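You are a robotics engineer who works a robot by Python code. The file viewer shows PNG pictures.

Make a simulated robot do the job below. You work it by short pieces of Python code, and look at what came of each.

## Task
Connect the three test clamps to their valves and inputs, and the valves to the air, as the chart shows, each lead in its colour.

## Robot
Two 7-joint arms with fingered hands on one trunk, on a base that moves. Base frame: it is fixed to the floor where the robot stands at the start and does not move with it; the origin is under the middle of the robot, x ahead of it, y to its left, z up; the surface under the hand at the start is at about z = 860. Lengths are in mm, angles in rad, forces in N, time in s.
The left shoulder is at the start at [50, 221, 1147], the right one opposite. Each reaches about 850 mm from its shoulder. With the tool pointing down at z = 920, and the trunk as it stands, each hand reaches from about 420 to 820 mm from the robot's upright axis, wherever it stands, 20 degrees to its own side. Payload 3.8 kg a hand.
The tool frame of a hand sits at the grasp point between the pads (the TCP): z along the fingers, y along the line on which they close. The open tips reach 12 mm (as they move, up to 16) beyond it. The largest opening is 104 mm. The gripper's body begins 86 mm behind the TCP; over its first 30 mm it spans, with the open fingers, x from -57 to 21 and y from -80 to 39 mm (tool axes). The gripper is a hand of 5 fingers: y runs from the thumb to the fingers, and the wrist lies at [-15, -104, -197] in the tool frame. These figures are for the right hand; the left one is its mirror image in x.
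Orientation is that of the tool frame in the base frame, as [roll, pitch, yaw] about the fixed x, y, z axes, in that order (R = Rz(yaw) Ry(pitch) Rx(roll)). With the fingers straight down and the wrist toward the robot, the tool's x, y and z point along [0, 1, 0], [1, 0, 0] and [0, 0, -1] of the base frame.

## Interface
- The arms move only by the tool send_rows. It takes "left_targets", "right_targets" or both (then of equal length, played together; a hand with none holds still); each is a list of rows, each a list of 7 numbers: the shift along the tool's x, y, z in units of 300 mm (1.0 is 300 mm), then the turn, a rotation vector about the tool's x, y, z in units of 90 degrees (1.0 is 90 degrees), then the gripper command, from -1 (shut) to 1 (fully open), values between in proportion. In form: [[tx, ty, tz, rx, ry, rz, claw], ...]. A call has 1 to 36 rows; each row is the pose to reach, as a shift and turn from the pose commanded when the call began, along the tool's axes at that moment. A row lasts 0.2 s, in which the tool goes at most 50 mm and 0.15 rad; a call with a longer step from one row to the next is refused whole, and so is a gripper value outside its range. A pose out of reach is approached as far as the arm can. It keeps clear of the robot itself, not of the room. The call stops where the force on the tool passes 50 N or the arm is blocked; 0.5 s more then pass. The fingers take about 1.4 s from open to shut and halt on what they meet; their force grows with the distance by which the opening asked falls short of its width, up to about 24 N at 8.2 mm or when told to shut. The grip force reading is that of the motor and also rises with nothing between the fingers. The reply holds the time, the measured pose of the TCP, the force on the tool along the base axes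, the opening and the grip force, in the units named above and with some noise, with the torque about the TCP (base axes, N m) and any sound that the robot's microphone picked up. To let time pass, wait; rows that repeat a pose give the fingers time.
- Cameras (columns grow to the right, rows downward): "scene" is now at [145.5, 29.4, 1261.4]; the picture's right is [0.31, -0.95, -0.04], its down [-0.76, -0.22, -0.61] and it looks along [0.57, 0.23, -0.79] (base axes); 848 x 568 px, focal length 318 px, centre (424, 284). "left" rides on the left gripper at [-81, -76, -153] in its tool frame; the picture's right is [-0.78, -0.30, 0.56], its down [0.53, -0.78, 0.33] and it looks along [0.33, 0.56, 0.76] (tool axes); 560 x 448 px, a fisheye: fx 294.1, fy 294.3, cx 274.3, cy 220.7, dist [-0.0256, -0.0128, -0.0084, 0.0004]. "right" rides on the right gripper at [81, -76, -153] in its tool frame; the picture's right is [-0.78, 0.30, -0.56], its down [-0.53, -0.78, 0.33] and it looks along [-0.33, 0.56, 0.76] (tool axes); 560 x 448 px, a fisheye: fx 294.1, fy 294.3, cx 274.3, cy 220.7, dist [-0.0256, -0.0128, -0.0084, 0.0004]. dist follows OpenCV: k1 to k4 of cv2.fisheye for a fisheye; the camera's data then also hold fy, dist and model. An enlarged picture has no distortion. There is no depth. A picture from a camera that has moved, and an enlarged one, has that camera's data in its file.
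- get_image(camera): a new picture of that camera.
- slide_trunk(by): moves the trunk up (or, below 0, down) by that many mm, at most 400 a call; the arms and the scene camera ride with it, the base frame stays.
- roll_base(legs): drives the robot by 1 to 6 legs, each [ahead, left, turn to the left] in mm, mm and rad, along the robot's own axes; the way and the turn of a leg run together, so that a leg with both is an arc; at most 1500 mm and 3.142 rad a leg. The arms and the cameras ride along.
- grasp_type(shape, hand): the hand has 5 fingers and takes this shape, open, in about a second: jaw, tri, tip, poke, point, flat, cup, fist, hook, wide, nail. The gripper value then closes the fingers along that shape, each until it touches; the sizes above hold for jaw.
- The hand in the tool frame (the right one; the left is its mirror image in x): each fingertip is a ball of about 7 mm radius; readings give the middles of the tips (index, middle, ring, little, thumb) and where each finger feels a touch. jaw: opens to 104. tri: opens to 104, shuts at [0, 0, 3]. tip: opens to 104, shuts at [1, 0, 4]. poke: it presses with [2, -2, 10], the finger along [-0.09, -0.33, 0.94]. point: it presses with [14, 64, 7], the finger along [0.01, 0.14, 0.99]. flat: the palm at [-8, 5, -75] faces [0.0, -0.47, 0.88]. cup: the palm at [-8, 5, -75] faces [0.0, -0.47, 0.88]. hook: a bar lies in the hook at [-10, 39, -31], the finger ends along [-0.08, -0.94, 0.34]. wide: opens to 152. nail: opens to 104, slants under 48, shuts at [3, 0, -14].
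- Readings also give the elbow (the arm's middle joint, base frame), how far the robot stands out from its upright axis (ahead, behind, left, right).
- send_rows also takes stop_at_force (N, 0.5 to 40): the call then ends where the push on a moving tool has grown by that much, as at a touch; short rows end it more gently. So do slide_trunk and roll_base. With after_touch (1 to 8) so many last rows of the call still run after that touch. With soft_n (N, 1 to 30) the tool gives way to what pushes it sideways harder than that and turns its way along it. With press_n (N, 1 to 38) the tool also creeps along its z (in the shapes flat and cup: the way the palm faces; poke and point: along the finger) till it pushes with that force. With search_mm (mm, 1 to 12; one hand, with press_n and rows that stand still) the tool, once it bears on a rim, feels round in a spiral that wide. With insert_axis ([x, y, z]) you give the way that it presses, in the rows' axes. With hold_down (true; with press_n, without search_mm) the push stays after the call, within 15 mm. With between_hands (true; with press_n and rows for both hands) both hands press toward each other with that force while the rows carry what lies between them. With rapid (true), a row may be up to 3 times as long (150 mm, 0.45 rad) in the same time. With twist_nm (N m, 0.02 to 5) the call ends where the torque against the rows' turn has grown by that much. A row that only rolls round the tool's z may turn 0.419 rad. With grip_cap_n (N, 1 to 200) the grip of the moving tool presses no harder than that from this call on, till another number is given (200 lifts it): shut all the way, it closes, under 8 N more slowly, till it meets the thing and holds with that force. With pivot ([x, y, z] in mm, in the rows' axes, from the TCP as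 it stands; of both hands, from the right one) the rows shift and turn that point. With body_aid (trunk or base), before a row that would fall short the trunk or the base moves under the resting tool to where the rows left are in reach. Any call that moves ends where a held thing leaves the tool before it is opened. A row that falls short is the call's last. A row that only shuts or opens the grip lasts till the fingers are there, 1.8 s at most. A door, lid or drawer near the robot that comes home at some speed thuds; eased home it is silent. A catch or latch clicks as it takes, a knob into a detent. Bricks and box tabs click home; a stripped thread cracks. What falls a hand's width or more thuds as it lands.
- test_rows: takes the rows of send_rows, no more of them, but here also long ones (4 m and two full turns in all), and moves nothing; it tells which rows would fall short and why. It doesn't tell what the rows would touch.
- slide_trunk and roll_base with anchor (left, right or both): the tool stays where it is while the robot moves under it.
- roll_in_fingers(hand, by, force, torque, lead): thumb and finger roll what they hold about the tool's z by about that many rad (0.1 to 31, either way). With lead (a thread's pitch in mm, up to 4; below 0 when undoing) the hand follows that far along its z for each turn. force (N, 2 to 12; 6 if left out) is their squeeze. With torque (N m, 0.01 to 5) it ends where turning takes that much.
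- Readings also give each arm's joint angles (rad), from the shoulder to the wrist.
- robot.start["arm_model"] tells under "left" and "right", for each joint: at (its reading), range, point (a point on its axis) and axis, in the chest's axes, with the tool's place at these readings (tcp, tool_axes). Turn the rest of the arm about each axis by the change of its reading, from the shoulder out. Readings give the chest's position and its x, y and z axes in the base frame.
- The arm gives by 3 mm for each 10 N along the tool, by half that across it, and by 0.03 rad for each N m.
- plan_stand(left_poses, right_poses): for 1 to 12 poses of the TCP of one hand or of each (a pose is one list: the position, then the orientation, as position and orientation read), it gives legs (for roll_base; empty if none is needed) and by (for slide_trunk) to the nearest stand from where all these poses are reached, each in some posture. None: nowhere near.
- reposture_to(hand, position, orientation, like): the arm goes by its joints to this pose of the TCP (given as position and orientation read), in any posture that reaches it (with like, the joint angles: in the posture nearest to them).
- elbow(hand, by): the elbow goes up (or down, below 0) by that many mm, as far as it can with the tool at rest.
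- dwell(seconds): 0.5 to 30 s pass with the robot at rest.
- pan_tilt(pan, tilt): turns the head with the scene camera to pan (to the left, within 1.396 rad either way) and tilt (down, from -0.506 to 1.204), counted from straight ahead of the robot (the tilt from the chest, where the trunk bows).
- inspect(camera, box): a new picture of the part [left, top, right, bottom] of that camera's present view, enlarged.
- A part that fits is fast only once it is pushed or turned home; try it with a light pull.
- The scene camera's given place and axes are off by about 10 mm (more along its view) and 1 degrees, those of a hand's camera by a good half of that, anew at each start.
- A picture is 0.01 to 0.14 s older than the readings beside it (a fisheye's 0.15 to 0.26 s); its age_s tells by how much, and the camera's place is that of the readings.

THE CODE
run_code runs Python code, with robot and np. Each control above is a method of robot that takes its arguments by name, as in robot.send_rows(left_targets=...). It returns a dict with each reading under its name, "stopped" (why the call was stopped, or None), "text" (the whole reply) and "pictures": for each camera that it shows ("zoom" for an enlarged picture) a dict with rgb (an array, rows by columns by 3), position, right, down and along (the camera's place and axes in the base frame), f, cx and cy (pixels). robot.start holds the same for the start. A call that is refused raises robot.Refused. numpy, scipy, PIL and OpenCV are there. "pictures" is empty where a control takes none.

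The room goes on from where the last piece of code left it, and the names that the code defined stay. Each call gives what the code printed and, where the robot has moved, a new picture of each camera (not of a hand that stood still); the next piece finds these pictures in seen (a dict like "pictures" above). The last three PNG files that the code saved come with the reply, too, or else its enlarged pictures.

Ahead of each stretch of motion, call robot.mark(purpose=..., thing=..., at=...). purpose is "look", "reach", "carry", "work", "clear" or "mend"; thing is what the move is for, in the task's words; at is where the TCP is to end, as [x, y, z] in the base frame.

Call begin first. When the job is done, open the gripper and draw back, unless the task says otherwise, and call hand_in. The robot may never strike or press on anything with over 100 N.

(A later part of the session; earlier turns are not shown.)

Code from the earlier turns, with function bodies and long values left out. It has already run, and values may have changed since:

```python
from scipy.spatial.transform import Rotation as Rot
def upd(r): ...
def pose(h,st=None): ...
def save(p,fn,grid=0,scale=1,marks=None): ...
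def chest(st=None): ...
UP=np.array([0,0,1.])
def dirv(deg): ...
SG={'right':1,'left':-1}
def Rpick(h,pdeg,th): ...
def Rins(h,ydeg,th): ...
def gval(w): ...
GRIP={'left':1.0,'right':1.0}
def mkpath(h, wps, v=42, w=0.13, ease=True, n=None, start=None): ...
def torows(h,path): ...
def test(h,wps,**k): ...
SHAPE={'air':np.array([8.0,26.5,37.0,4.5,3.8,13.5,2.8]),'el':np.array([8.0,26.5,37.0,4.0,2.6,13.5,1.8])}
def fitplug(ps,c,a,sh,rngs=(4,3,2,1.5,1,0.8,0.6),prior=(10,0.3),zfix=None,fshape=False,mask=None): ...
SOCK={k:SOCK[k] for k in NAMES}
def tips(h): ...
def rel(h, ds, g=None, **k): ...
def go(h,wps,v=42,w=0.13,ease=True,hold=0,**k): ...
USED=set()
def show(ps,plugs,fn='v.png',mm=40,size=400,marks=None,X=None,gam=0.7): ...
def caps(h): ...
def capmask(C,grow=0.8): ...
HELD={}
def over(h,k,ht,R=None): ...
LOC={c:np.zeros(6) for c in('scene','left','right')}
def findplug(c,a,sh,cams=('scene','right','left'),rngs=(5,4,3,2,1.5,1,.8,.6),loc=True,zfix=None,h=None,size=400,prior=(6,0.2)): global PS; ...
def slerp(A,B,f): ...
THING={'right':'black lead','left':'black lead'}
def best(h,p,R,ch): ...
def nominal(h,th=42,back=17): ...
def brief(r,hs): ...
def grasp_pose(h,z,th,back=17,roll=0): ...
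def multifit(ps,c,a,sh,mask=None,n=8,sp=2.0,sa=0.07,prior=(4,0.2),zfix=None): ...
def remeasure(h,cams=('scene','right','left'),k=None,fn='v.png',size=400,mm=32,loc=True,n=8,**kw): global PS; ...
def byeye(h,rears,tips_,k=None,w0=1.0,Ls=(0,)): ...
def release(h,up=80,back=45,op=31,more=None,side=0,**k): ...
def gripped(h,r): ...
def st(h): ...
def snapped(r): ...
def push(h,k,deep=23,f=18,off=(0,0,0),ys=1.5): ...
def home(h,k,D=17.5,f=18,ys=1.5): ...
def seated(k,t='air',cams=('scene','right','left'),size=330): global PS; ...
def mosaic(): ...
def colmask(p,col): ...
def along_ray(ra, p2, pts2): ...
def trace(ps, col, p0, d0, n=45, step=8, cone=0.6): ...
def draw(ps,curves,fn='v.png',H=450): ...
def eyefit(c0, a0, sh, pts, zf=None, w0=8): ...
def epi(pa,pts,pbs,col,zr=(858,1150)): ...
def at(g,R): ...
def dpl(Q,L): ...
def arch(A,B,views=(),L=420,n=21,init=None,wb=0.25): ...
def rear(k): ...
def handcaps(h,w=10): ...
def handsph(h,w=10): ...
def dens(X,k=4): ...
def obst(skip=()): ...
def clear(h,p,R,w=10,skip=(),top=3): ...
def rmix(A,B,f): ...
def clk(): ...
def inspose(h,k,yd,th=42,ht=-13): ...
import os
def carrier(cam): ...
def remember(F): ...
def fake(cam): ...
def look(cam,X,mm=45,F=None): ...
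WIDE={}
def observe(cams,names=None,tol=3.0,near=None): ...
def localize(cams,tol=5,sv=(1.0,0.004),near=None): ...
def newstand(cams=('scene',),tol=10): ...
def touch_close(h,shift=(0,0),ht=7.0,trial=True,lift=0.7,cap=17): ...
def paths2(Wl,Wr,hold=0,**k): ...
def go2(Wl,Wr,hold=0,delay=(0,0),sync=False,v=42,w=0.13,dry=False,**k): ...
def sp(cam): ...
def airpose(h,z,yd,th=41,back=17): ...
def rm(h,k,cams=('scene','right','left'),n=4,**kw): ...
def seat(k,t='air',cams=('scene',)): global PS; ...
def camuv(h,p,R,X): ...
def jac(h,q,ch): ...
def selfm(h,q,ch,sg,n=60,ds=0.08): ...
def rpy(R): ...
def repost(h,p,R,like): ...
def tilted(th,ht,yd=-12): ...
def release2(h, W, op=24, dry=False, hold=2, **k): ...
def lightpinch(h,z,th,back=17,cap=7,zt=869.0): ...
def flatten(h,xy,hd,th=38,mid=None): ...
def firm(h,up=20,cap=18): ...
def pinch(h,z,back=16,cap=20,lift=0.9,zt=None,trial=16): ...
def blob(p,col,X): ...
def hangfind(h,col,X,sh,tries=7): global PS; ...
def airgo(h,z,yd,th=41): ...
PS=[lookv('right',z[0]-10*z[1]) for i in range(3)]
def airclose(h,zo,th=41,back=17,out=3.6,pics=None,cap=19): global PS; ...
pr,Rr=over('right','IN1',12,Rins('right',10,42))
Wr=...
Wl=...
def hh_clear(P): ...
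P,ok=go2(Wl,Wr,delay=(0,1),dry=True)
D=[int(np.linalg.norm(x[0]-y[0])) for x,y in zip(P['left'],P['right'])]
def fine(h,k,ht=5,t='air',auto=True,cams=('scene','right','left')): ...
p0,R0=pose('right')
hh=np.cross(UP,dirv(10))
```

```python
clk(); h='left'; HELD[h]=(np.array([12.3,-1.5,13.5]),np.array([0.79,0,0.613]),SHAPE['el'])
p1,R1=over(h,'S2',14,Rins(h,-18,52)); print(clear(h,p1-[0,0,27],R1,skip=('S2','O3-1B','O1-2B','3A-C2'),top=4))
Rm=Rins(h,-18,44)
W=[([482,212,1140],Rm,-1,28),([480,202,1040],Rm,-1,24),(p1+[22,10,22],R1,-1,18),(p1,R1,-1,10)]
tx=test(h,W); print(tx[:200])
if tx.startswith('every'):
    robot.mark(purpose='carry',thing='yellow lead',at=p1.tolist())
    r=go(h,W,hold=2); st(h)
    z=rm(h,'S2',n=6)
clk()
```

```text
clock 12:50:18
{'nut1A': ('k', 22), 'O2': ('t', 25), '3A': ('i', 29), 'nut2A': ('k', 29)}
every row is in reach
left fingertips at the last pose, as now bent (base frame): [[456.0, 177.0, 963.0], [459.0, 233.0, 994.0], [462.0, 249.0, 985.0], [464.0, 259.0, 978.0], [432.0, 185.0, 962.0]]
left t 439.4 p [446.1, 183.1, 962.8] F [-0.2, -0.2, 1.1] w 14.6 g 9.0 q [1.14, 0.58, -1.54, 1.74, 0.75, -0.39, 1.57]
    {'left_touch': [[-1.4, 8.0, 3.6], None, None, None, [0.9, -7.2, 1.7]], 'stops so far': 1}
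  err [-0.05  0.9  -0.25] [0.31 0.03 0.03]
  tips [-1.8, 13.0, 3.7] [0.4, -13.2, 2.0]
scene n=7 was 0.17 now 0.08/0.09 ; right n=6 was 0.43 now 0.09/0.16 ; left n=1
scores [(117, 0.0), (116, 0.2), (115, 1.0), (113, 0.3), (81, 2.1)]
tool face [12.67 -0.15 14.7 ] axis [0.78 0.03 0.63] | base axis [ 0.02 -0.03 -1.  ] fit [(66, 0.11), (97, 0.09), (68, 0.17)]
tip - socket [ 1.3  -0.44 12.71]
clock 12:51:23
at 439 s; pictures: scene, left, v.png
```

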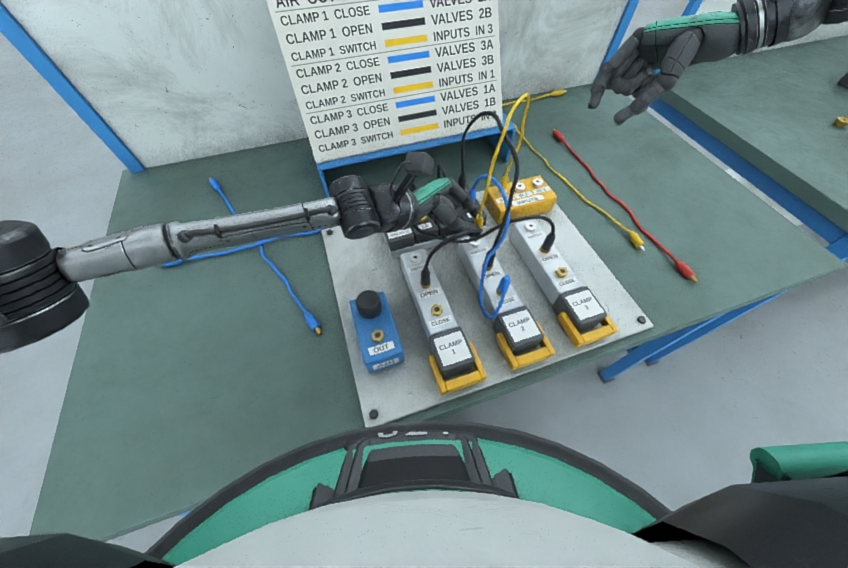

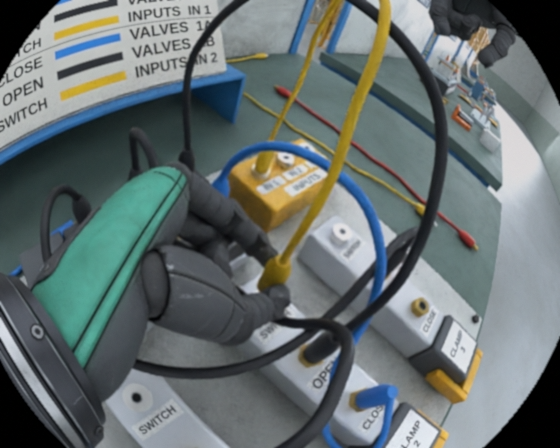

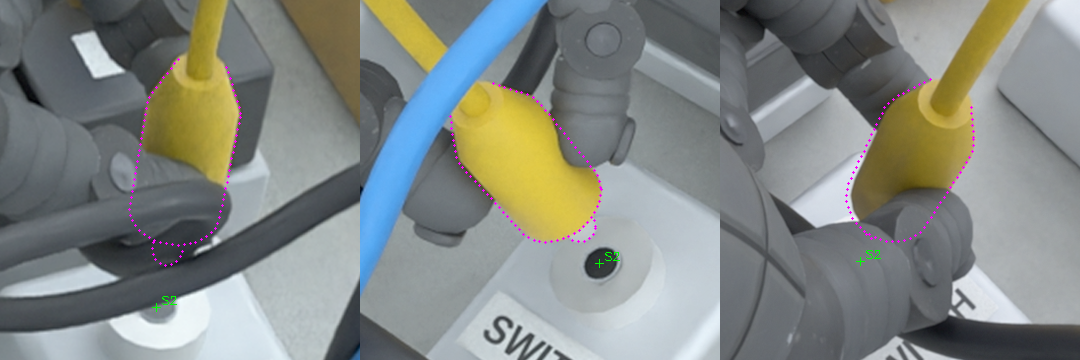

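```python
clk(); r=push('left','S2'); seat('S2','el',cams=('scene','right')); print(USED); clk()
```

```text
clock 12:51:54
left t 441.7 p [446.1, 182.4, 947.8] F [-0.2, 0.9, 3.1] w 14.6 g 17.0 q [1.16, 0.56, -1.6, 1.71, 0.77, -0.37, 1.58]
    {'left_touch': [[-1.8, 8.1, 2.7], None, None, None, [0.6, -7.3, 2.4]], 'stops so far': 1}
  tip-socket by reading [ 0.49 -0.53 -2.32]
left t 443.6 p [445.9, 182.3, 936.3] F [2.9, -0.4, 12.7] w 12.3 g 19.8 q [1.13, 0.56, -1.59, 1.69, 0.74, -0.35, 1.58]
    {'left_touch': [[-1.3, 8.6, 2.8], None, None, None, [-1.7, -7.3, 2.4]], 'heard': 'snap', 'stops so far': 1}
  tip-socket by reading [  0.46  -0.88 -13.8 ] HEARD snap torque [-0.06, -0.06, -0.01]
  tips [-1.2, 12.2, 3.7] [-0.5, -12.7, 1.6]
{'O2', '2B', 'O1', '3B', 'S2', '3A', 'O3', 'C2', 'IN1', '1B'}
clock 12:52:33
at 444 s; pictures: scene, left, v.png
```

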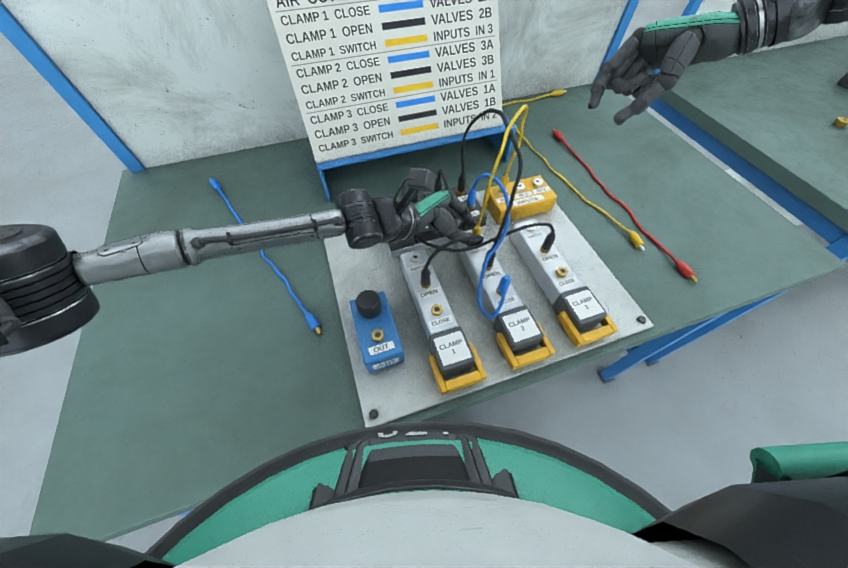

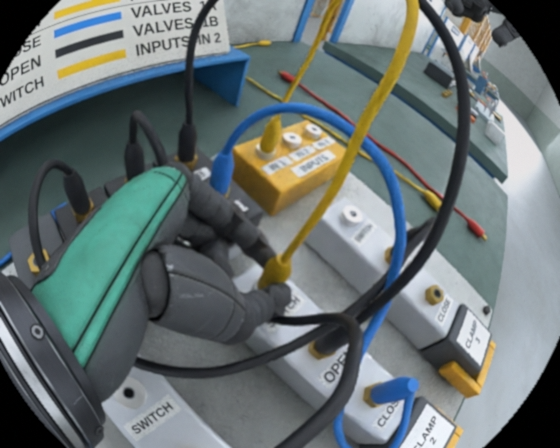

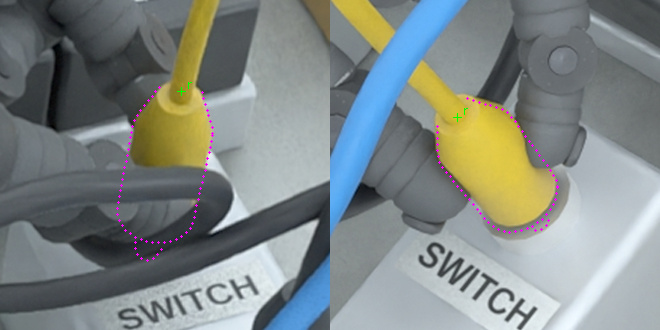

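```python
clk(); h='left'; p0,R0=pose(h); hh=SG[h]*np.cross(UP,dirv(-18)); Rm=Rins(h,-18,44)
r=release2(h,[(p0-16*hh+[3,0,16],R0,gval(25),10),([474,208,1030],Rm,gval(25),22),([485,235,1140],Rm,gval(25),28),([500,330,1190],Rm,gval(25),32)],op=24,hold=0)
THING['left']=THING['right']='blue lead'
zB3=(np.array([529,781,866.5]),dirv(90),SHAPE['air']); tg,Rg,g=grasp_pose(h,zB3,39,16); p0,R0=pose(h)
W=[([530,600,1130],rmix(R0,Rg,0.55),gval(26),42),(tg+[0,-10,70],Rg,gval(26),36),(tg+[0,0,11],Rg,gval(26),15)]
tx=test(h,W); print(tx[:200])
if tx.startswith('every') and not r['stopped']:
    robot.mark(purpose='reach',thing='blue lead',at=tg.tolist())
    r=go(h,W,hold=2); LOC['left']=np.zeros(6)
    z=findplug(zB3[0],zB3[1],SHAPE['air'],cams=('scene','left'),h=h,loc=False,size=360); print(tips(h).mean(0),z[0]-16*z[1])
clk()
```

```text
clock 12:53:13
left t 448.3 p [498.2, 328.9, 1190.4] F [-0.4, 0.1, -0.1] w 26.7 g 0.0 q [1.7, 0.95, -1.45, 1.87, 1.71, -0.78, 0.96]
    {'stops so far': 1}
every row is in reach
left fingertips at the last pose, as now bent (base frame): [[549.0, 764.0, 878.0], [526.0, 730.0, 917.0], [523.0, 734.0, 934.0], [522.0, 736.0, 948.0], [509.0, 763.0, 879.0]]
left t 452.7 p [528.6, 759.6, 880.4] F [0.3, 0.1, -0.2] w 27.4 g 0.1 q [1.43, 1.06, -2.04, 1.69, 0.26, -1.3, 1.01]
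    {'stops so far': 1}
  err [-0.4  -2.9   0.11] [-0.06 -0.27 -0.1 ]
face [529.09 794.25 863.95] axis [-0.11  0.99  0.05] deg 96.2 [(27, 0.2), (80, 0.15)]
[527.97 762.31 877.94] [530.82 778.36 863.21]
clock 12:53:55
at 453 s; pictures: scene, left, v.png
```

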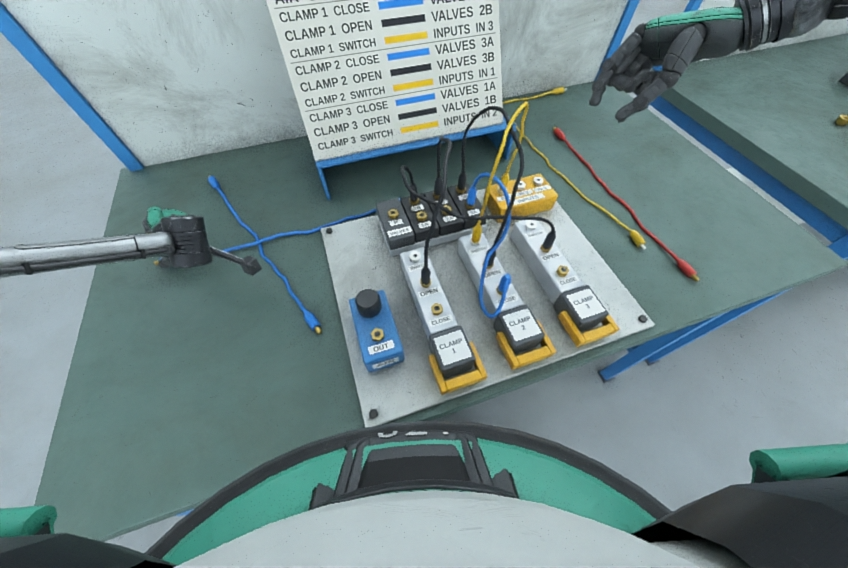

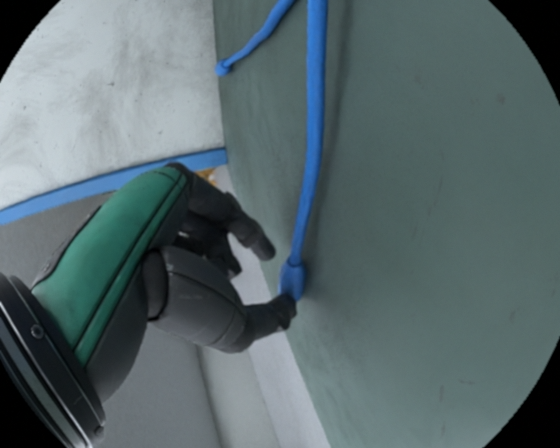

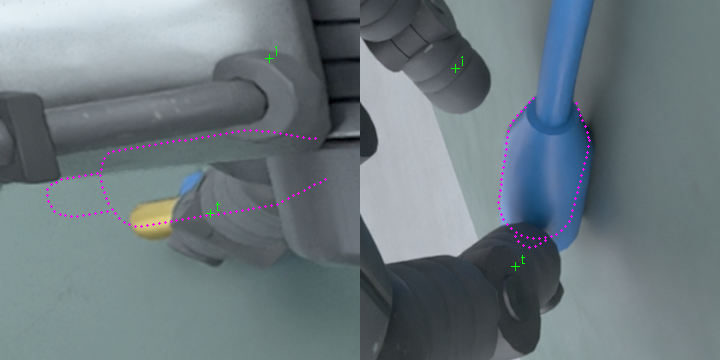

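```python
clk()
c0,a0,sh=eyefit([525,780,866.5],dirv(95),SHAPE['air'],[(135,221,13),(551,116,-37),(545,238,0)],zf=866.8)
z=fitplug(PS,c0,a0,SHAPE['air'],rngs=(2,1.5,1,.8,.6),prior=(2,0.06),mask=capmask(caps(h))); print(z[0],z[1],z[3],np.degrees(np.arctan2(z[1][1],z[1][0])))
t=tips(h); show(PS,[z[:3]],size=360,mm=38,marks={'i':t[0],'t':t[1]}); print(t.mean(0),z[0]-16*z[1])
```

```text
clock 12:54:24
eye [515.92 773.12 868.63] [-0.12  0.99 -0.02] 96.9 res 1.72
[520.07 778.   867.73] [-0.12  0.99  0.  ] [(0, None), (82, 0.0)] 96.60733450439247
[527.97 762.31 877.94] [521.91 762.1  867.7 ]
at 453 s; pictures: v.png
```

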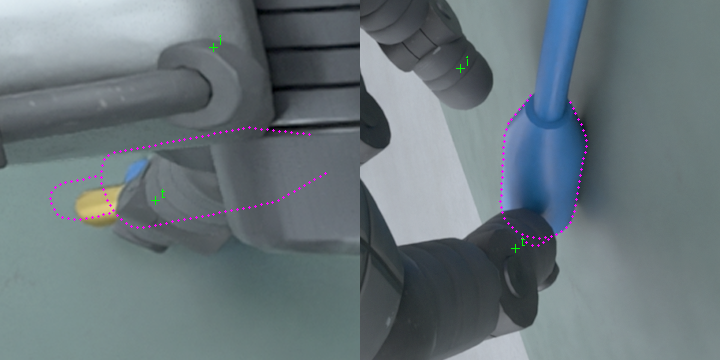

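```python
clk()
def pinch(h,z,th=39,back=16,cap=20,lift=0.9,zt=None,trial=16):
    hd=np.degrees(np.arctan2(z[1][1],z[1][0])); R1=Rpick(h,hd,th); p,R=pose(h); t=tips(h).mean(0); tl=R.T@(t-p); g=z[0]-back*z[1]; zt=zt or g[2]
    P=mkpath(h,[(np.r_[g[:2],max(t[2]-1,zt+8)]-R1@tl,R1,GRIP[h],5)],w=0.06,ease=False) if (np.linalg.norm((g-t)[:2])>2 or Rot.from_matrix(R.T@R1).magnitude()>0.04) else []
    P+=[(np.r_[g[:2],zt+d]-R1@tl,R1,GRIP[h]) for d in (6,3.5,1.8,0.5,-0.7,-1.8,-2.8)]
    r=upd(robot.send_rows(**{h+'_targets':torows(h,P)},stop_at_force=2.8)); brief(r,[h]); dz=tips(h).mean(0)[2]-zt; print('  tips-aim',tips(h).mean(0)-np.r_[g[:2],zt])
    if dz>2.0:
        r=rel(h,[[0,0,-d] for d in np.linspace(0,dz+2,5)[1:]],stop_at_force=3.5); dz=tips(h).mean(0)[2]-zt; print('  again',dz)
    if dz>2.5: print('NOT CLOSED'); return r
    up=lift if (r['stopped'] or r.get(h+'_touch')) else 0
    r=rel(h,[[0,0,up]]*3,g=[GRIP[h],-1,-1],grip_cap_n=cap); st(h)
    if trial and r.get(h+'_touch'):
        robot.mark(purpose='carry',thing=THING[h],at=(pose(h)[0]+[0,0,trial]).tolist())
        r=rel(h,[[0,0,d] for d in (2,6,12,trial,trial)],g=-1); st(h)
    return r
z=(np.array([517.7,774,868.]),dirv(96.6),SHAPE['air'])
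r=pinch(h,z,lift=1.3,cap=200)
HELD[h]=nominal(h,40,16)+(SHAPE['air'],); z=remeasure(h,cams=('left',),loc=False,n=3,size=330); clk()
```

```text
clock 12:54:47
left t 455.2 p [522.1, 757.0, 870.2] F [0.2, 0.4, 0.9] w 27.5 g 0.0 q [1.39, 1.0, -2.01, 1.63, 0.33, -1.38, 1.06]
   STOPPED: stopped in row 9 (left hand): the force on the tool changed by as much as was asked; the commanded pose now lies on the row's line, as far along as the tool got {'left_touch': [[-3.1, 21.2, 11.7], None, None, None, None], 'stops so far': 1}
  tips-aim [ 1.6   1.51 -0.25]
left t 457.0 p [521.6, 758.2, 872.1] F [0.0, 1.1, 0.3] w 11.1 g 24.1 q [1.39, 1.0, -2.0, 1.64, 0.33, -1.39, 1.06]
    {'left_touch': [[-0.7, 8.3, 4.8], None, None, None, [-0.4, -7.5, 2.2]], 'stops so far': 1}
  tips [-1.5, 11.0, 4.4] [-0.2, -12.8, 2.1]
left t 458.1 p [522.4, 756.5, 887.6] F [-0.2, -0.4, -0.1] w 12.1 g 11.0 q [1.41, 1.03, -1.99, 1.67, 0.34, -1.41, 1.02]
    {'left_touch': [[-1.2, 8.0, 3.5], None, None, None, [-0.7, -8.2, 2.7]], 'stops so far': 1}
  tips [-0.7, 12.2, 3.9] [-1.7, -13.3, 3.0]
scores [(41, 0.0), (41, 0.1), (41, 0.4)]
tool face [10.21  0.38 20.63] axis [ 0.64 -0.02  0.77] | base axis [-0.14  0.99  0.02] fit [(65, 0.04)]
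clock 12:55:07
at 458 s; pictures: scene, left, v.png
```

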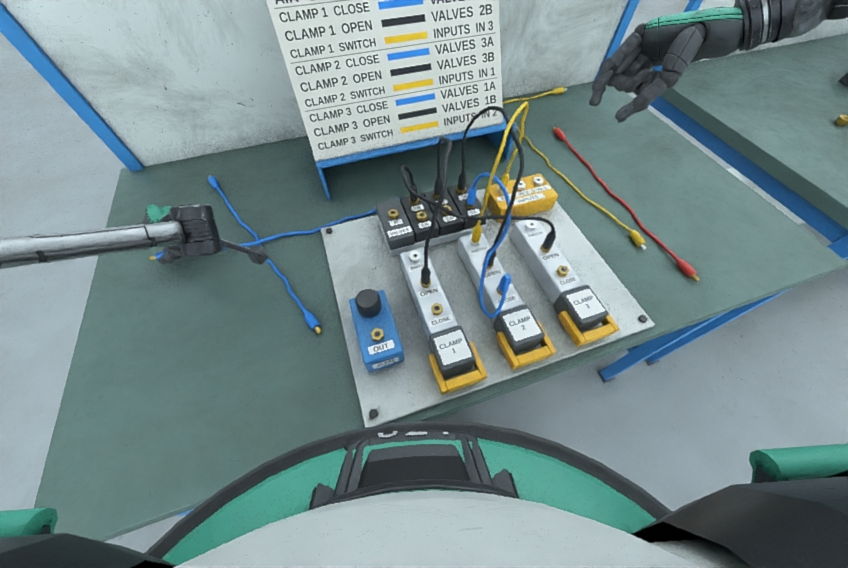

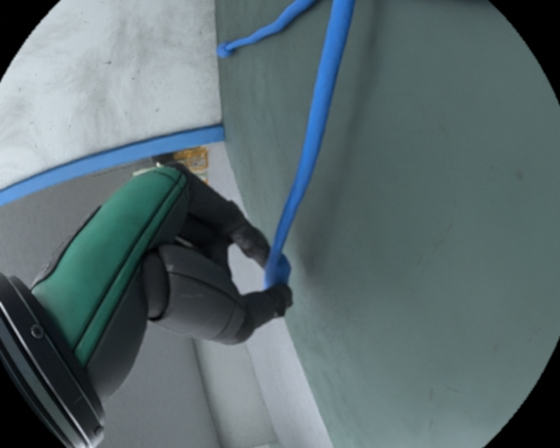

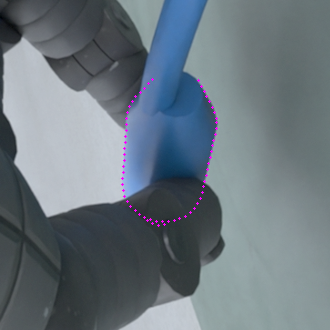

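```python
clk(); HELD['left']=nominal('left',40,18)+(SHAPE['air'],); p0,R0=pose('left'); Rt=Rpick('left',30,-5); Ra=Rins('right',25,42); X_=520
Wl=[(p0+[0,35,35],R0,-1,24),([540,850,1010],rmix(R0,Rt,0.2),-1,36),([555,740,1180],rmix(R0,Rt,0.7),-1,38),([X_+8,615,1265],Rt,-1,34),([X_,580,1295],Rt,-1,16),([X_,580,1352],Rt,-1,5),([X_,580,1380],Rt,-1,16),([X_,580,1530],Rt,-1,32)]
Wr=[([470,150,1220],Ra,gval(34),25),([490,380,1190],Ra,gval(34),25),([X_-10,460,1115],Ra,gval(34),20)]
P,ok=go2(Wl,Wr,delay=(0,20),sync=True,dry=True); print(hh_clear(P))
if ok:
    robot.mark(purpose='carry',thing='blue lead',at=[X_,580,1530])
    r=go2(Wl,Wr,delay=(0,20),sync=True,hold=0); st('left')
    z=hangfind('right','blue',[495,565,1075],SHAPE['air'],tries=10)
clk()
```

```text
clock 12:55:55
43 rows every row is in reach
left 
168
left t 467.8 p [520.0, 580.7, 1529.1] F [0.6, 0.1, -0.1] w 12.5 g 11.1 q [2.12, 1.2, -1.25, 2.06, 0.86, -1.1, -0.66]
right t 467.8 p [510.4, 459.7, 1113.5] F [-0.1, 0.5, 0.4] w 31.9 g 0.2 q [1.58, 0.34, -1.56, 1.44, 1.75, -0.64, 0.72]
    {'left_touch': [[-2.3, 8.4, 4.4], None, None, None, [-1.1, -8.2, 3.2]], 'stops so far': 1}
  tips [-2.1, 12.0, 4.4] [0.6, -12.8, 3.2]
moved None
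moved 15.177849135761406
moved 16.852687403335587
moved 2.3570867374380513
moved 0.0036026023790597956
blob [ 482.92  562.11 1071.96] [0.1114009141328685, 0.11140091413263392]
[ 483.23  562.05 1055.83] [ 0.02  0.03 -1.  ] [(171, 0.0), (130, 0.0)]
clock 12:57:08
at 473 s; pictures: scene, right, left, v.png
```

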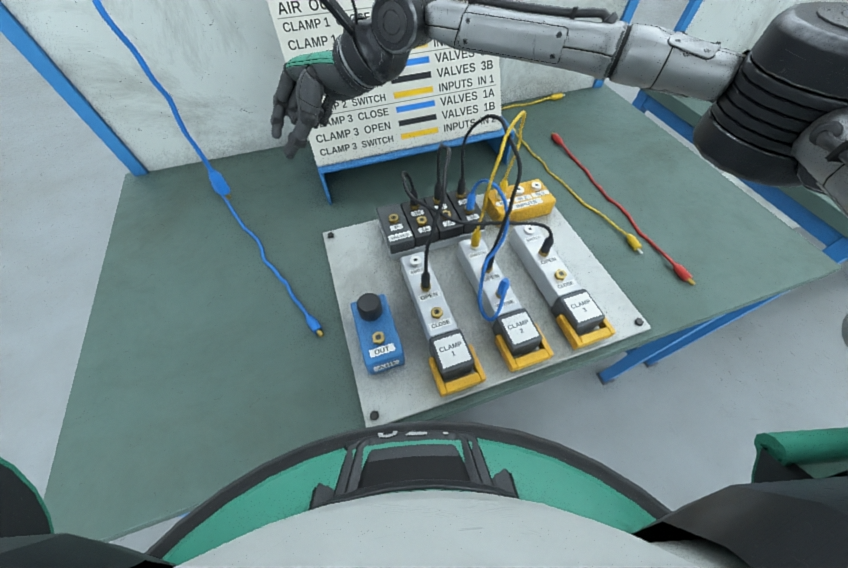

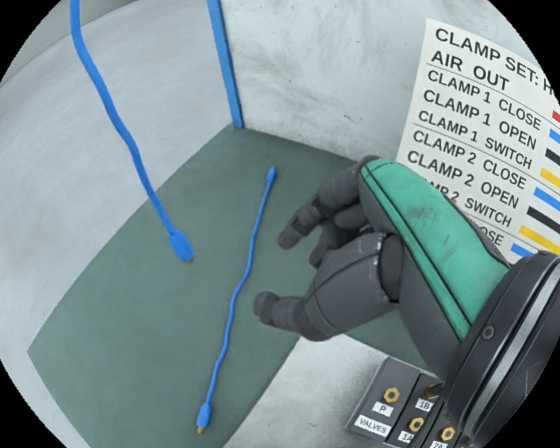

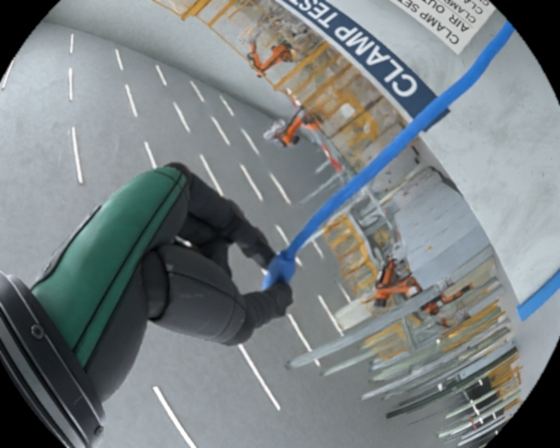

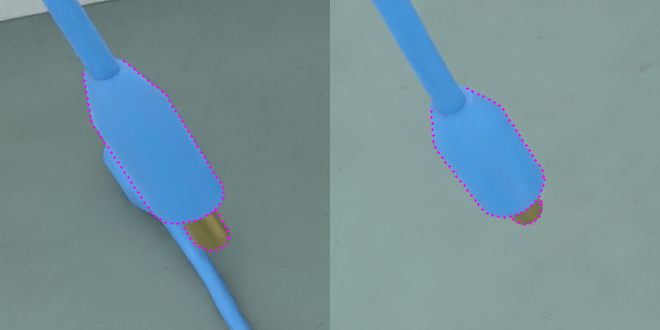

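```python
clk()
if airgo('right',z,25): r=airclose('right',z)
localize(['scene']); save(WIDE['scene'],'a.png')
for yd in (-5,10,25,40): print('C1',yd,clear('right',*inspose('right','C1',yd),skip=('C1','O3-1B','O1-2B')),round(best('right',*inspose('right','C1',yd),chest())[0],2))
for yd in (-15,0,15,30): print('2A',yd,clear('left',*inspose('left','2A',yd,45),skip=('2A','O3-1B','O1-2B')),round(best('left',*inspose('left','2A',yd),chest())[0],2))
clk()
```

```text
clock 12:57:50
right t 475.2 p [483.7, 559.8, 1073.6] F [-1.1, 0.8, -0.3] w 30.3 g 0.0 q [1.58, 0.09, -1.68, 1.34, 1.55, -0.5, 0.98]
    {'left_touch': [[-1.3, 8.6, 4.1], None, None, None, [-0.6, -7.3, 3.2]], 'stops so far': 1}
  err [-0.38  0.97 -1.55] [-0.13  0.43  0.04]
tool face [-8.4   1.43 18.7 ] axis [-0.66 -0.    0.75] out 5.98 shift tool [1.79 1.72 1.58] [(111, 0.02)]
right t 477.4 p [483.2, 561.3, 1074.5] F [0.7, -0.3, 0.0] w 15.5 g 8.2 q [1.58, 0.08, -1.68, 1.33, 1.55, -0.5, 0.98]
    {'left_touch': [[-1.0, 8.5, 4.5], None, None, None, [-0.3, -8.1, 3.8]], 'right_touch': [[2.0, 7.2, 4.8], None, None, None, [1.8, -9.2, 3.5]], 'stops so far': 1}
  tips [1.3, 12.3, 2.7] [-0.4, -14.3, 2.0]
scene n=8 was 0.16 now 0.08/0.20
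C1 -5 {'3A-C2': ('k', 12), 'C2': ('k', 16), 'O1': ('i', 19)} 0.08
C1 10 {'3A-C2': ('p', 11), 'O1': ('i', 13), 'C2': ('p', 14)} 0.19
C1 25 {'O1': ('i', 5), '3A-C2': ('p', 8), 'O2-3B': ('p', 16)} 0.33
C1 40 {'O1': ('i', 3), 'O2-3B': ('p', 10), '3A-C2': ('p', 11)} 0.49
2A -15 {'1B': ('k', -10), '2B': ('i', -3), 'nut1B': ('k', 15)} 0.92
2A 0 {'1B': ('k', 1), '2B': ('i', 1), 'nut1B': ('k', 21)} 0.85
2A 15 {'2B': ('i', 7), '1B': ('k', 14), 'nut1A': ('k', 20)} 0.79
2A 30 {'1B': ('i', 11), '2B': ('i', 13), 'nut1A': ('k', 17)} 0.61
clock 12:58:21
at 477 s; pictures: scene, right, w.png, a.png
```

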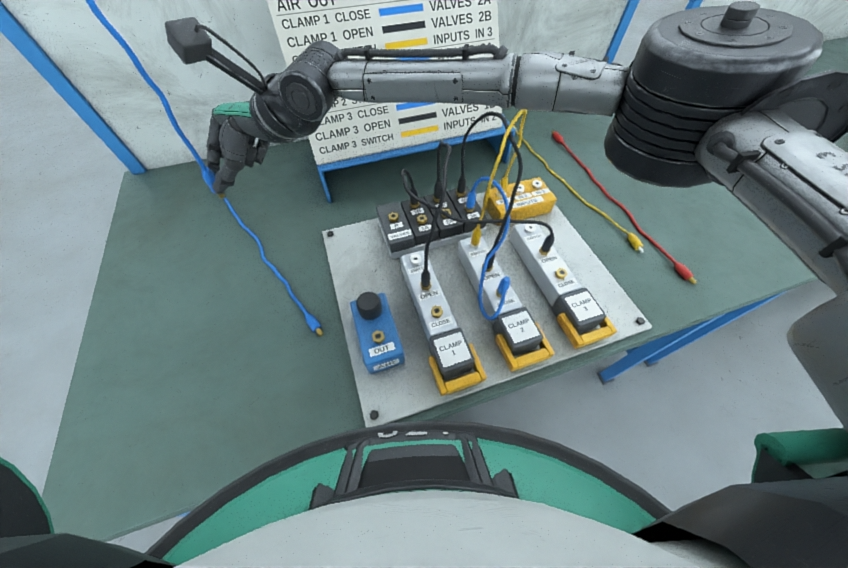

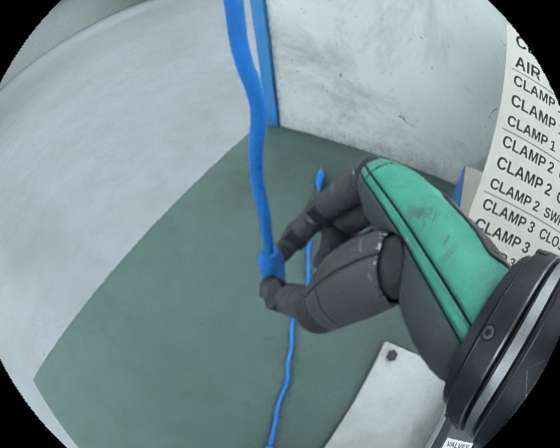

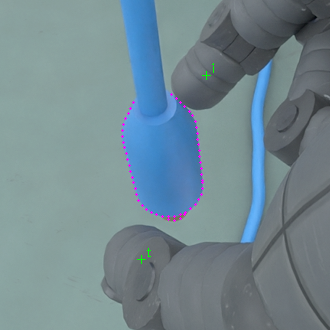

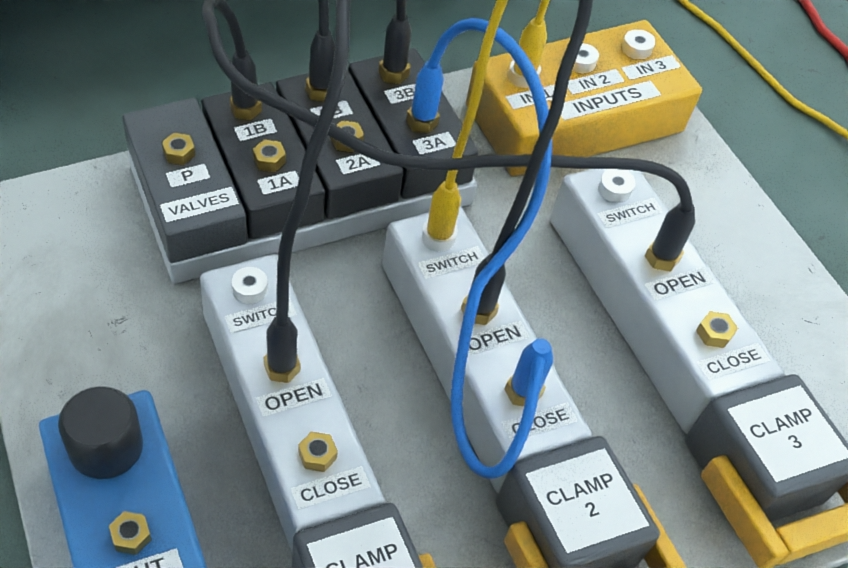

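```python
clk(); h='right'; hh=np.cross(UP,dirv(25)); e=hh*1.9
robot.mark(purpose='mend',thing='blue lead',at=(pose(h)[0]+e).tolist())
r=rel(h,[e*0,e*0.5,e,e,e,e,e],g=[gval(23),gval(23),gval(23),gval(23),gval(23),-1,-1],grip_cap_n=19); st(h); clk()
```

```text
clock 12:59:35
right t 480.7 p [483.2, 563.9, 1075.3] F [0.5, -0.5, 0.5] w 11.0 g 19.2 q [1.58, 0.07, -1.68, 1.32, 1.55, -0.5, 0.99]
    {'left_touch': [[-1.5, 7.9, 4.0], None, None, None, [-1.5, -7.6, 3.0]], 'right_touch': [[0.0, 8.8, 2.9], None, None, None, [-0.6, -5.0, 1.9]], 'stops so far': 1}
  tips [1.0, 13.4, 4.3] [0.8, -11.2, 2.3]
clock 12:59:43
at 481 s; pictures: scene, right
```

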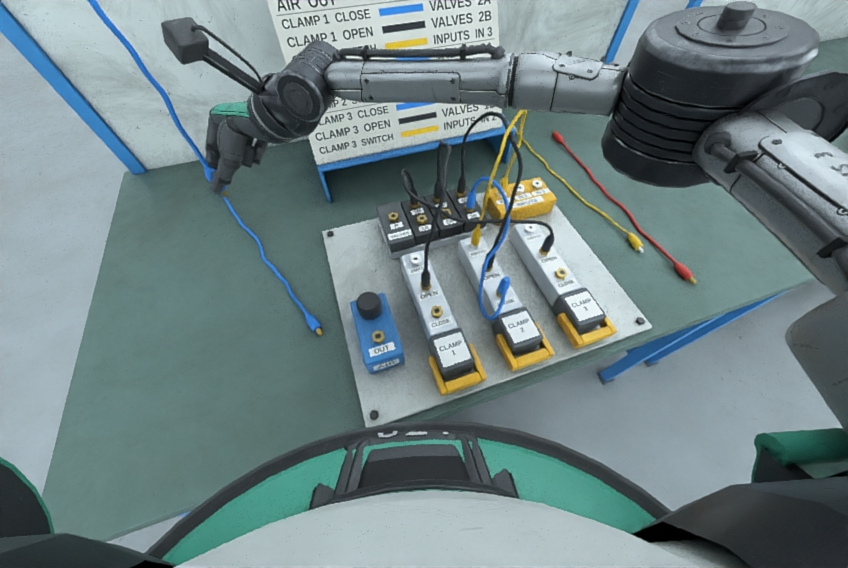

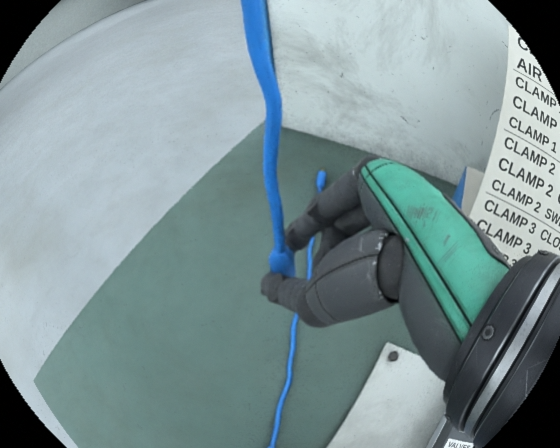

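```python
clk(); HELD['right']=(np.array([-10.8,1.0,16.3]),np.array([-0.66,0.0,0.75]),SHAPE['air'])
pr,Rr=over('right','C1',12,Rins('right',15,42)); Rw=Rins('left',18,42); pl,Rl=pose('left')
Wr=[([420,500,1120],None,-1,30),([315,370,1110],Rr,-1,30),(pr+[-18,8,75],Rr,-1,28),(pr,Rr,-1,16)]
Wl=[([530,560,1440],rmix(Rl,Rw,0.3),-1,40),([535,470,1300],rmix(Rl,Rw,0.7),-1,40),([520,365,1175],Rw,-1,30)]
P,ok=go2(Wl,Wr,delay=(0,1),sync=True,dry=True); D=[int(np.linalg.norm(x[0]-y[0])) for x,y in zip(P['left'],P['right'])]; print(D,hh_clear(P)); print([clear('right',q_[0],q_[1],top=1,skip=('C1',)) for q_ in P['right'][::3]])
if ok and max(D[5:])<385 and hh_clear(P)>50:
    robot.mark(purpose='carry',thing='blue lead',at=pr.tolist())
    r=go2(Wl,Wr,delay=(0,1),sync=True,hold=2); st('left'); st('right')
    z=rm('right','C1')
clk()
```

```text
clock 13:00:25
22 rows right hand would fall short: row 14 (row 14: joint 4 at its end (1 is at the shoulder); short by 19.0 mm and 0.0 rad; another posture of the arm reaches the last pose; with body_aid the robot looks for a place from which the rows are in reach)
left 
[447, 427, 404, 383, 366, 365, 365, 363, 364, 367, 372, 379, 386, 393, 399, 385, 371, 357, 344, 329, 316, 310] 103
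[{'O1-2B': ('w', 117)}, {'O1-2B': ('w', 112)}, {'O1-2B': ('p', 93)}, {'O1-2B': ('k', 61)}, {'O1-2B': ('k', 44)}, {'O1-2B': ('i', 27)}, {'O1-2B': ('i', 12)}, {'O1-2B': ('i', 10)}]
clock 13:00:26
at 481 s; pictures: scene
```

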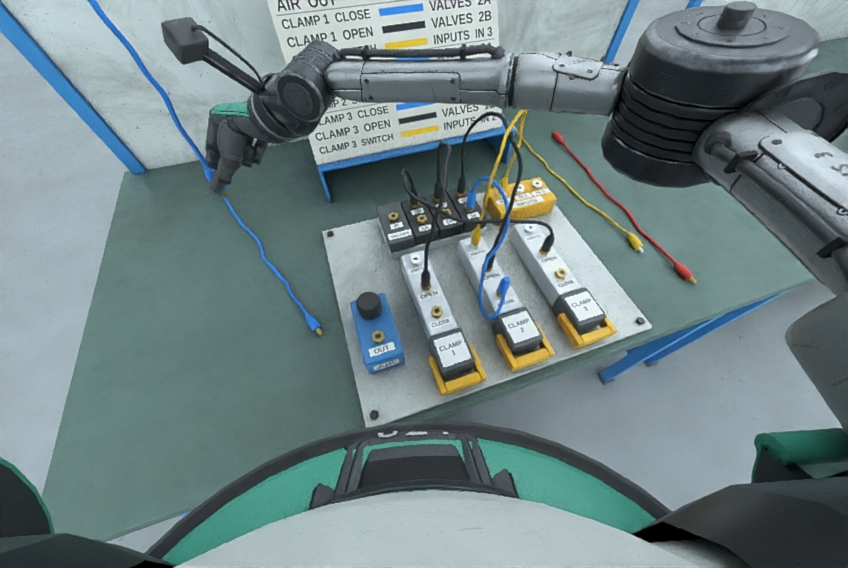

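```python
clk(); pr,Rr=over('right','C1',12,Rins('right',18,42)); R25=Rins('right',26,42)
Wr=[([425,500,1115],None,-1,30),([330,370,1095],R25,-1,30),(pr+[-8,10,70],Rins('right',22,42),-1,28),(pr,Rr,-1,16)]
Wl=[([520,550,1430],rmix(Rl,Rw,0.3),-1,40),([515,460,1285],rmix(Rl,Rw,0.7),-1,40),([510,365,1175],Rw,-1,30)]
P,ok=go2(Wl,Wr,delay=(0,2),sync=True,dry=True); D=[int(np.linalg.norm(x[0]-y[0])) for x,y in zip(P['left'],P['right'])]; print(D,hh_clear(P))
if ok and max(D[5:])<385 and hh_clear(P)>45:
    robot.mark(purpose='carry',thing='blue lead',at=pr.tolist())
    r=go2(Wl,Wr,delay=(0,2),sync=True,hold=2); st('left'); st('right')
    z=rm('right','C1')
clk()
```

```text
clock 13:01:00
22 rows every row is in reach
left 
[446, 430, 409, 384, 361, 346, 342, 338, 336, 336, 338, 343, 348, 354, 360, 356, 347, 338, 330, 318, 309, 303] 93
left t 485.9 p [507.2, 362.3, 1176.7] F [-0.3, -0.1, -0.3] w 12.1 g 11.4 q [1.44, 0.96, -1.22, 2.17, 0.87, -1.19, 1.92]
right t 485.9 p [314.2, 269.3, 960.6] F [-0.8, -0.1, -0.1] w 11.0 g 18.8 q [1.42, 1.21, -1.96, 2.3, 0.92, -0.28, 1.19]
    {'left_touch': [[-0.1, 6.8, 3.9], None, None, None, [-1.2, -8.0, 2.9]], 'right_touch': [[0.4, 9.2, 2.8], None, None, None, [-1.1, -6.0, 1.9]], 'stops so far': 1}
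  tips [-0.6, 11.7, 4.6] [-0.5, -13.6, 1.8]
  tips [1.0, 13.4, 4.3] [-0.2, -11.3, 1.7]
scene n=7 was 0.13 now 0.09/0.16 ; right n=1 ; left n=5 was 2.14 now 0.06/0.20
scores [(76, 0.0), (35, 8.2), (7, 5.6), (2, 6.7)]
tool face [-11.7    0.17  12.89] axis [-0.64 -0.05  0.77] | base axis [-0.05  0.01 -1.  ] fit [(75, 0.07), (57, 0.09)]
tip - socket [-0.74 -3.65 12.08]
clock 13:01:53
at 486 s; pictures: scene, right, left, v.png
```

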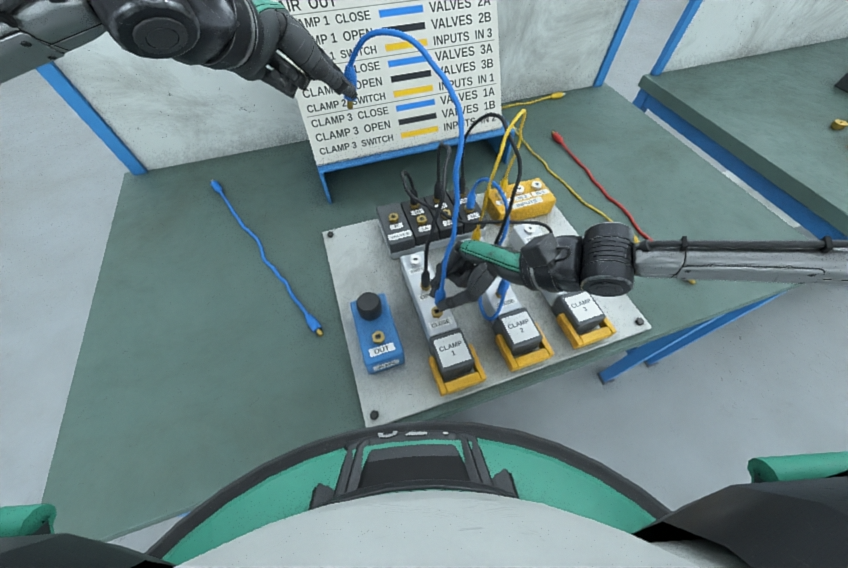

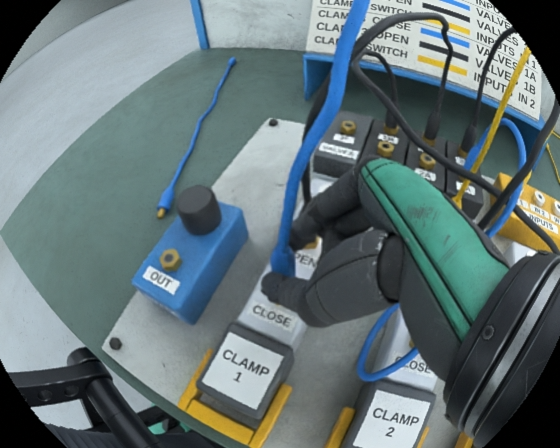

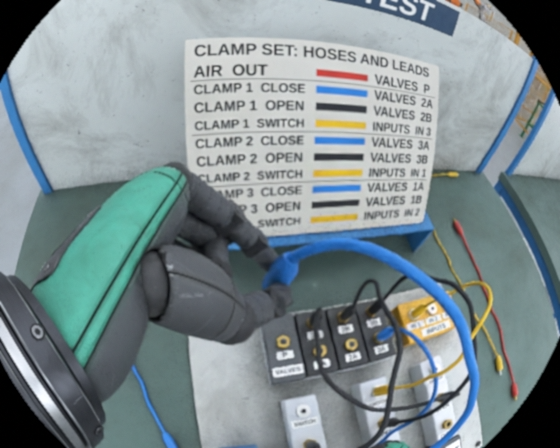

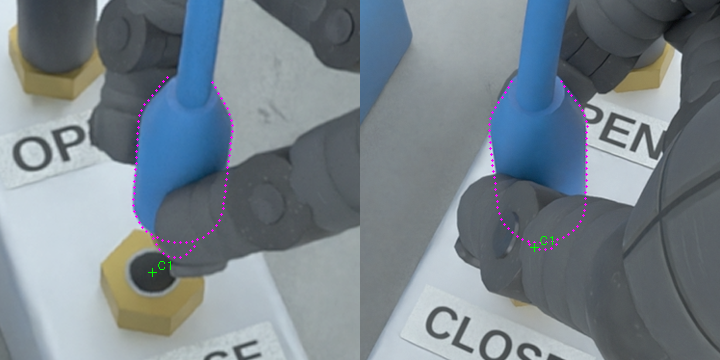

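```python
clk(); r=fine('right','C1',cams=('scene','right')); print(USED); clk()
```

```text
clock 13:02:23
right t 486.9 p [314.1, 274.4, 951.9] F [0.0, 0.3, -0.3] w 10.8 g 18.8 q [1.28, 1.21, -1.86, 2.32, 0.7, -0.31, 1.33]
    {'left_touch': [[-1.1, 7.2, 3.8], None, None, None, [-0.2, -8.2, 2.7]], 'right_touch': [[0.5, 9.2, 3.3], None, None, None, [-0.2, -6.5, 2.0]], 'stops so far': 1}
  err [ 0.69  1.03 -1.59] [ 0.15  0.06 -0.48]
  tips [1.0, 13.4, 4.3] [-0.2, -11.3, 1.7]
scene n=6 was 0.12 now 0.06/0.10 ; right n=1
scores [(67, 0.0), (67, 0.1), (67, 0.0), (66, 0.0)]
tool face [-11.02  -0.52  11.59] axis [-0.63 -0.05  0.77] | base axis [ 0.    0.01 -1.  ] fit [(67, 0.12), (58, 0.13)]
tip - socket [0.04 0.64 4.8 ]
tilt 0.4 good True
right t 488.4 p [314.9, 273.7, 944.4] F [0.6, -0.3, 3.6] w 9.6 g 18.7 q [1.27, 1.2, -1.86, 2.3, 0.69, -0.3, 1.32]
    {'left_touch': [[-1.7, 7.3, 3.9], None, None, None, [-1.4, -8.3, 3.7]], 'right_touch': [[0.3, 9.2, 3.0], None, None, None, [0.0, -5.7, 1.3]], 'stops so far': 1}
  tip-socket by reading [ 0.95 -0.33 -2.68]
ON RIM?
{'O2', '2B', 'O1', '3B', 'S2', '3A', 'O3', 'C2', 'IN1', '1B'}
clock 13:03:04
at 488 s; pictures: scene, right, w.png, v.png
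```

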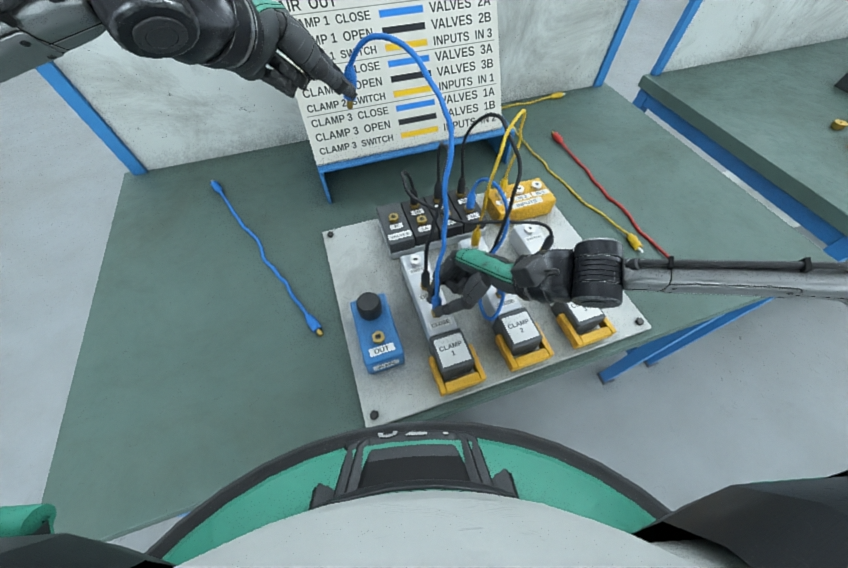

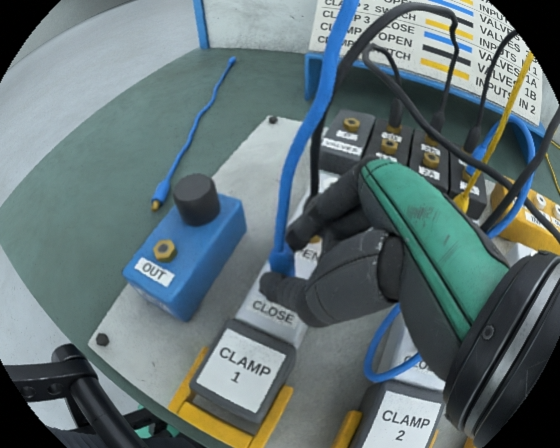

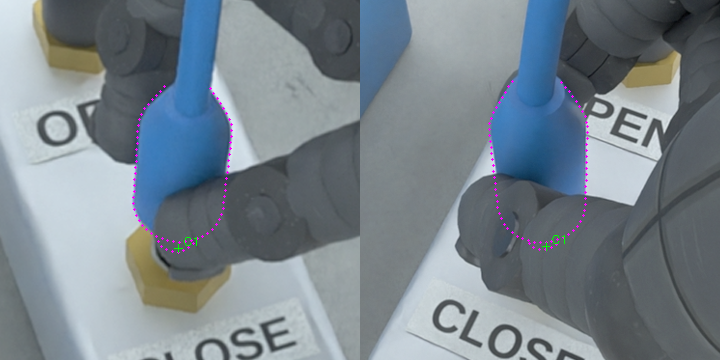

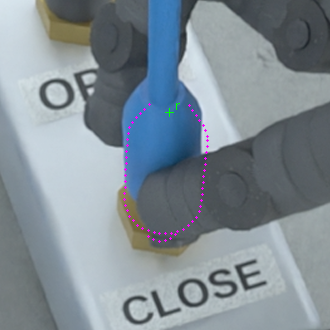

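```python
clk(); r=home('right','C1'); seat('C1'); print(USED); clk()
```

```text
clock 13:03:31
right t 490.5 p [310.2, 279.4, 928.7] F [-1.3, 9.3, 6.2] w 8.4 g 15.5 q [1.19, 1.17, -1.83, 2.26, 0.62, -0.28, 1.35]
    {'left_touch': [[-2.1, 7.7, 3.6], None, None, None, [-1.6, -8.4, 2.7]], 'right_touch': [[0.9, 7.4, -4.4], None, None, None, [1.0, -1.0, -3.9]], 'stops so far': 1}
  tip-socket by reading [ -3.73   5.6  -18.39] HEARD None torque [-0.08, -0.04, 0.06]
  tips [3.8, 7.3, 2.1] [4.7, -3.2, 1.2]
{'O2', '2B', 'O1', '3B', 'S2', '3A', 'O3', 'C2', 'IN1', '1B'}
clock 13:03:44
at 491 s; pictures: scene, right, v.png
```

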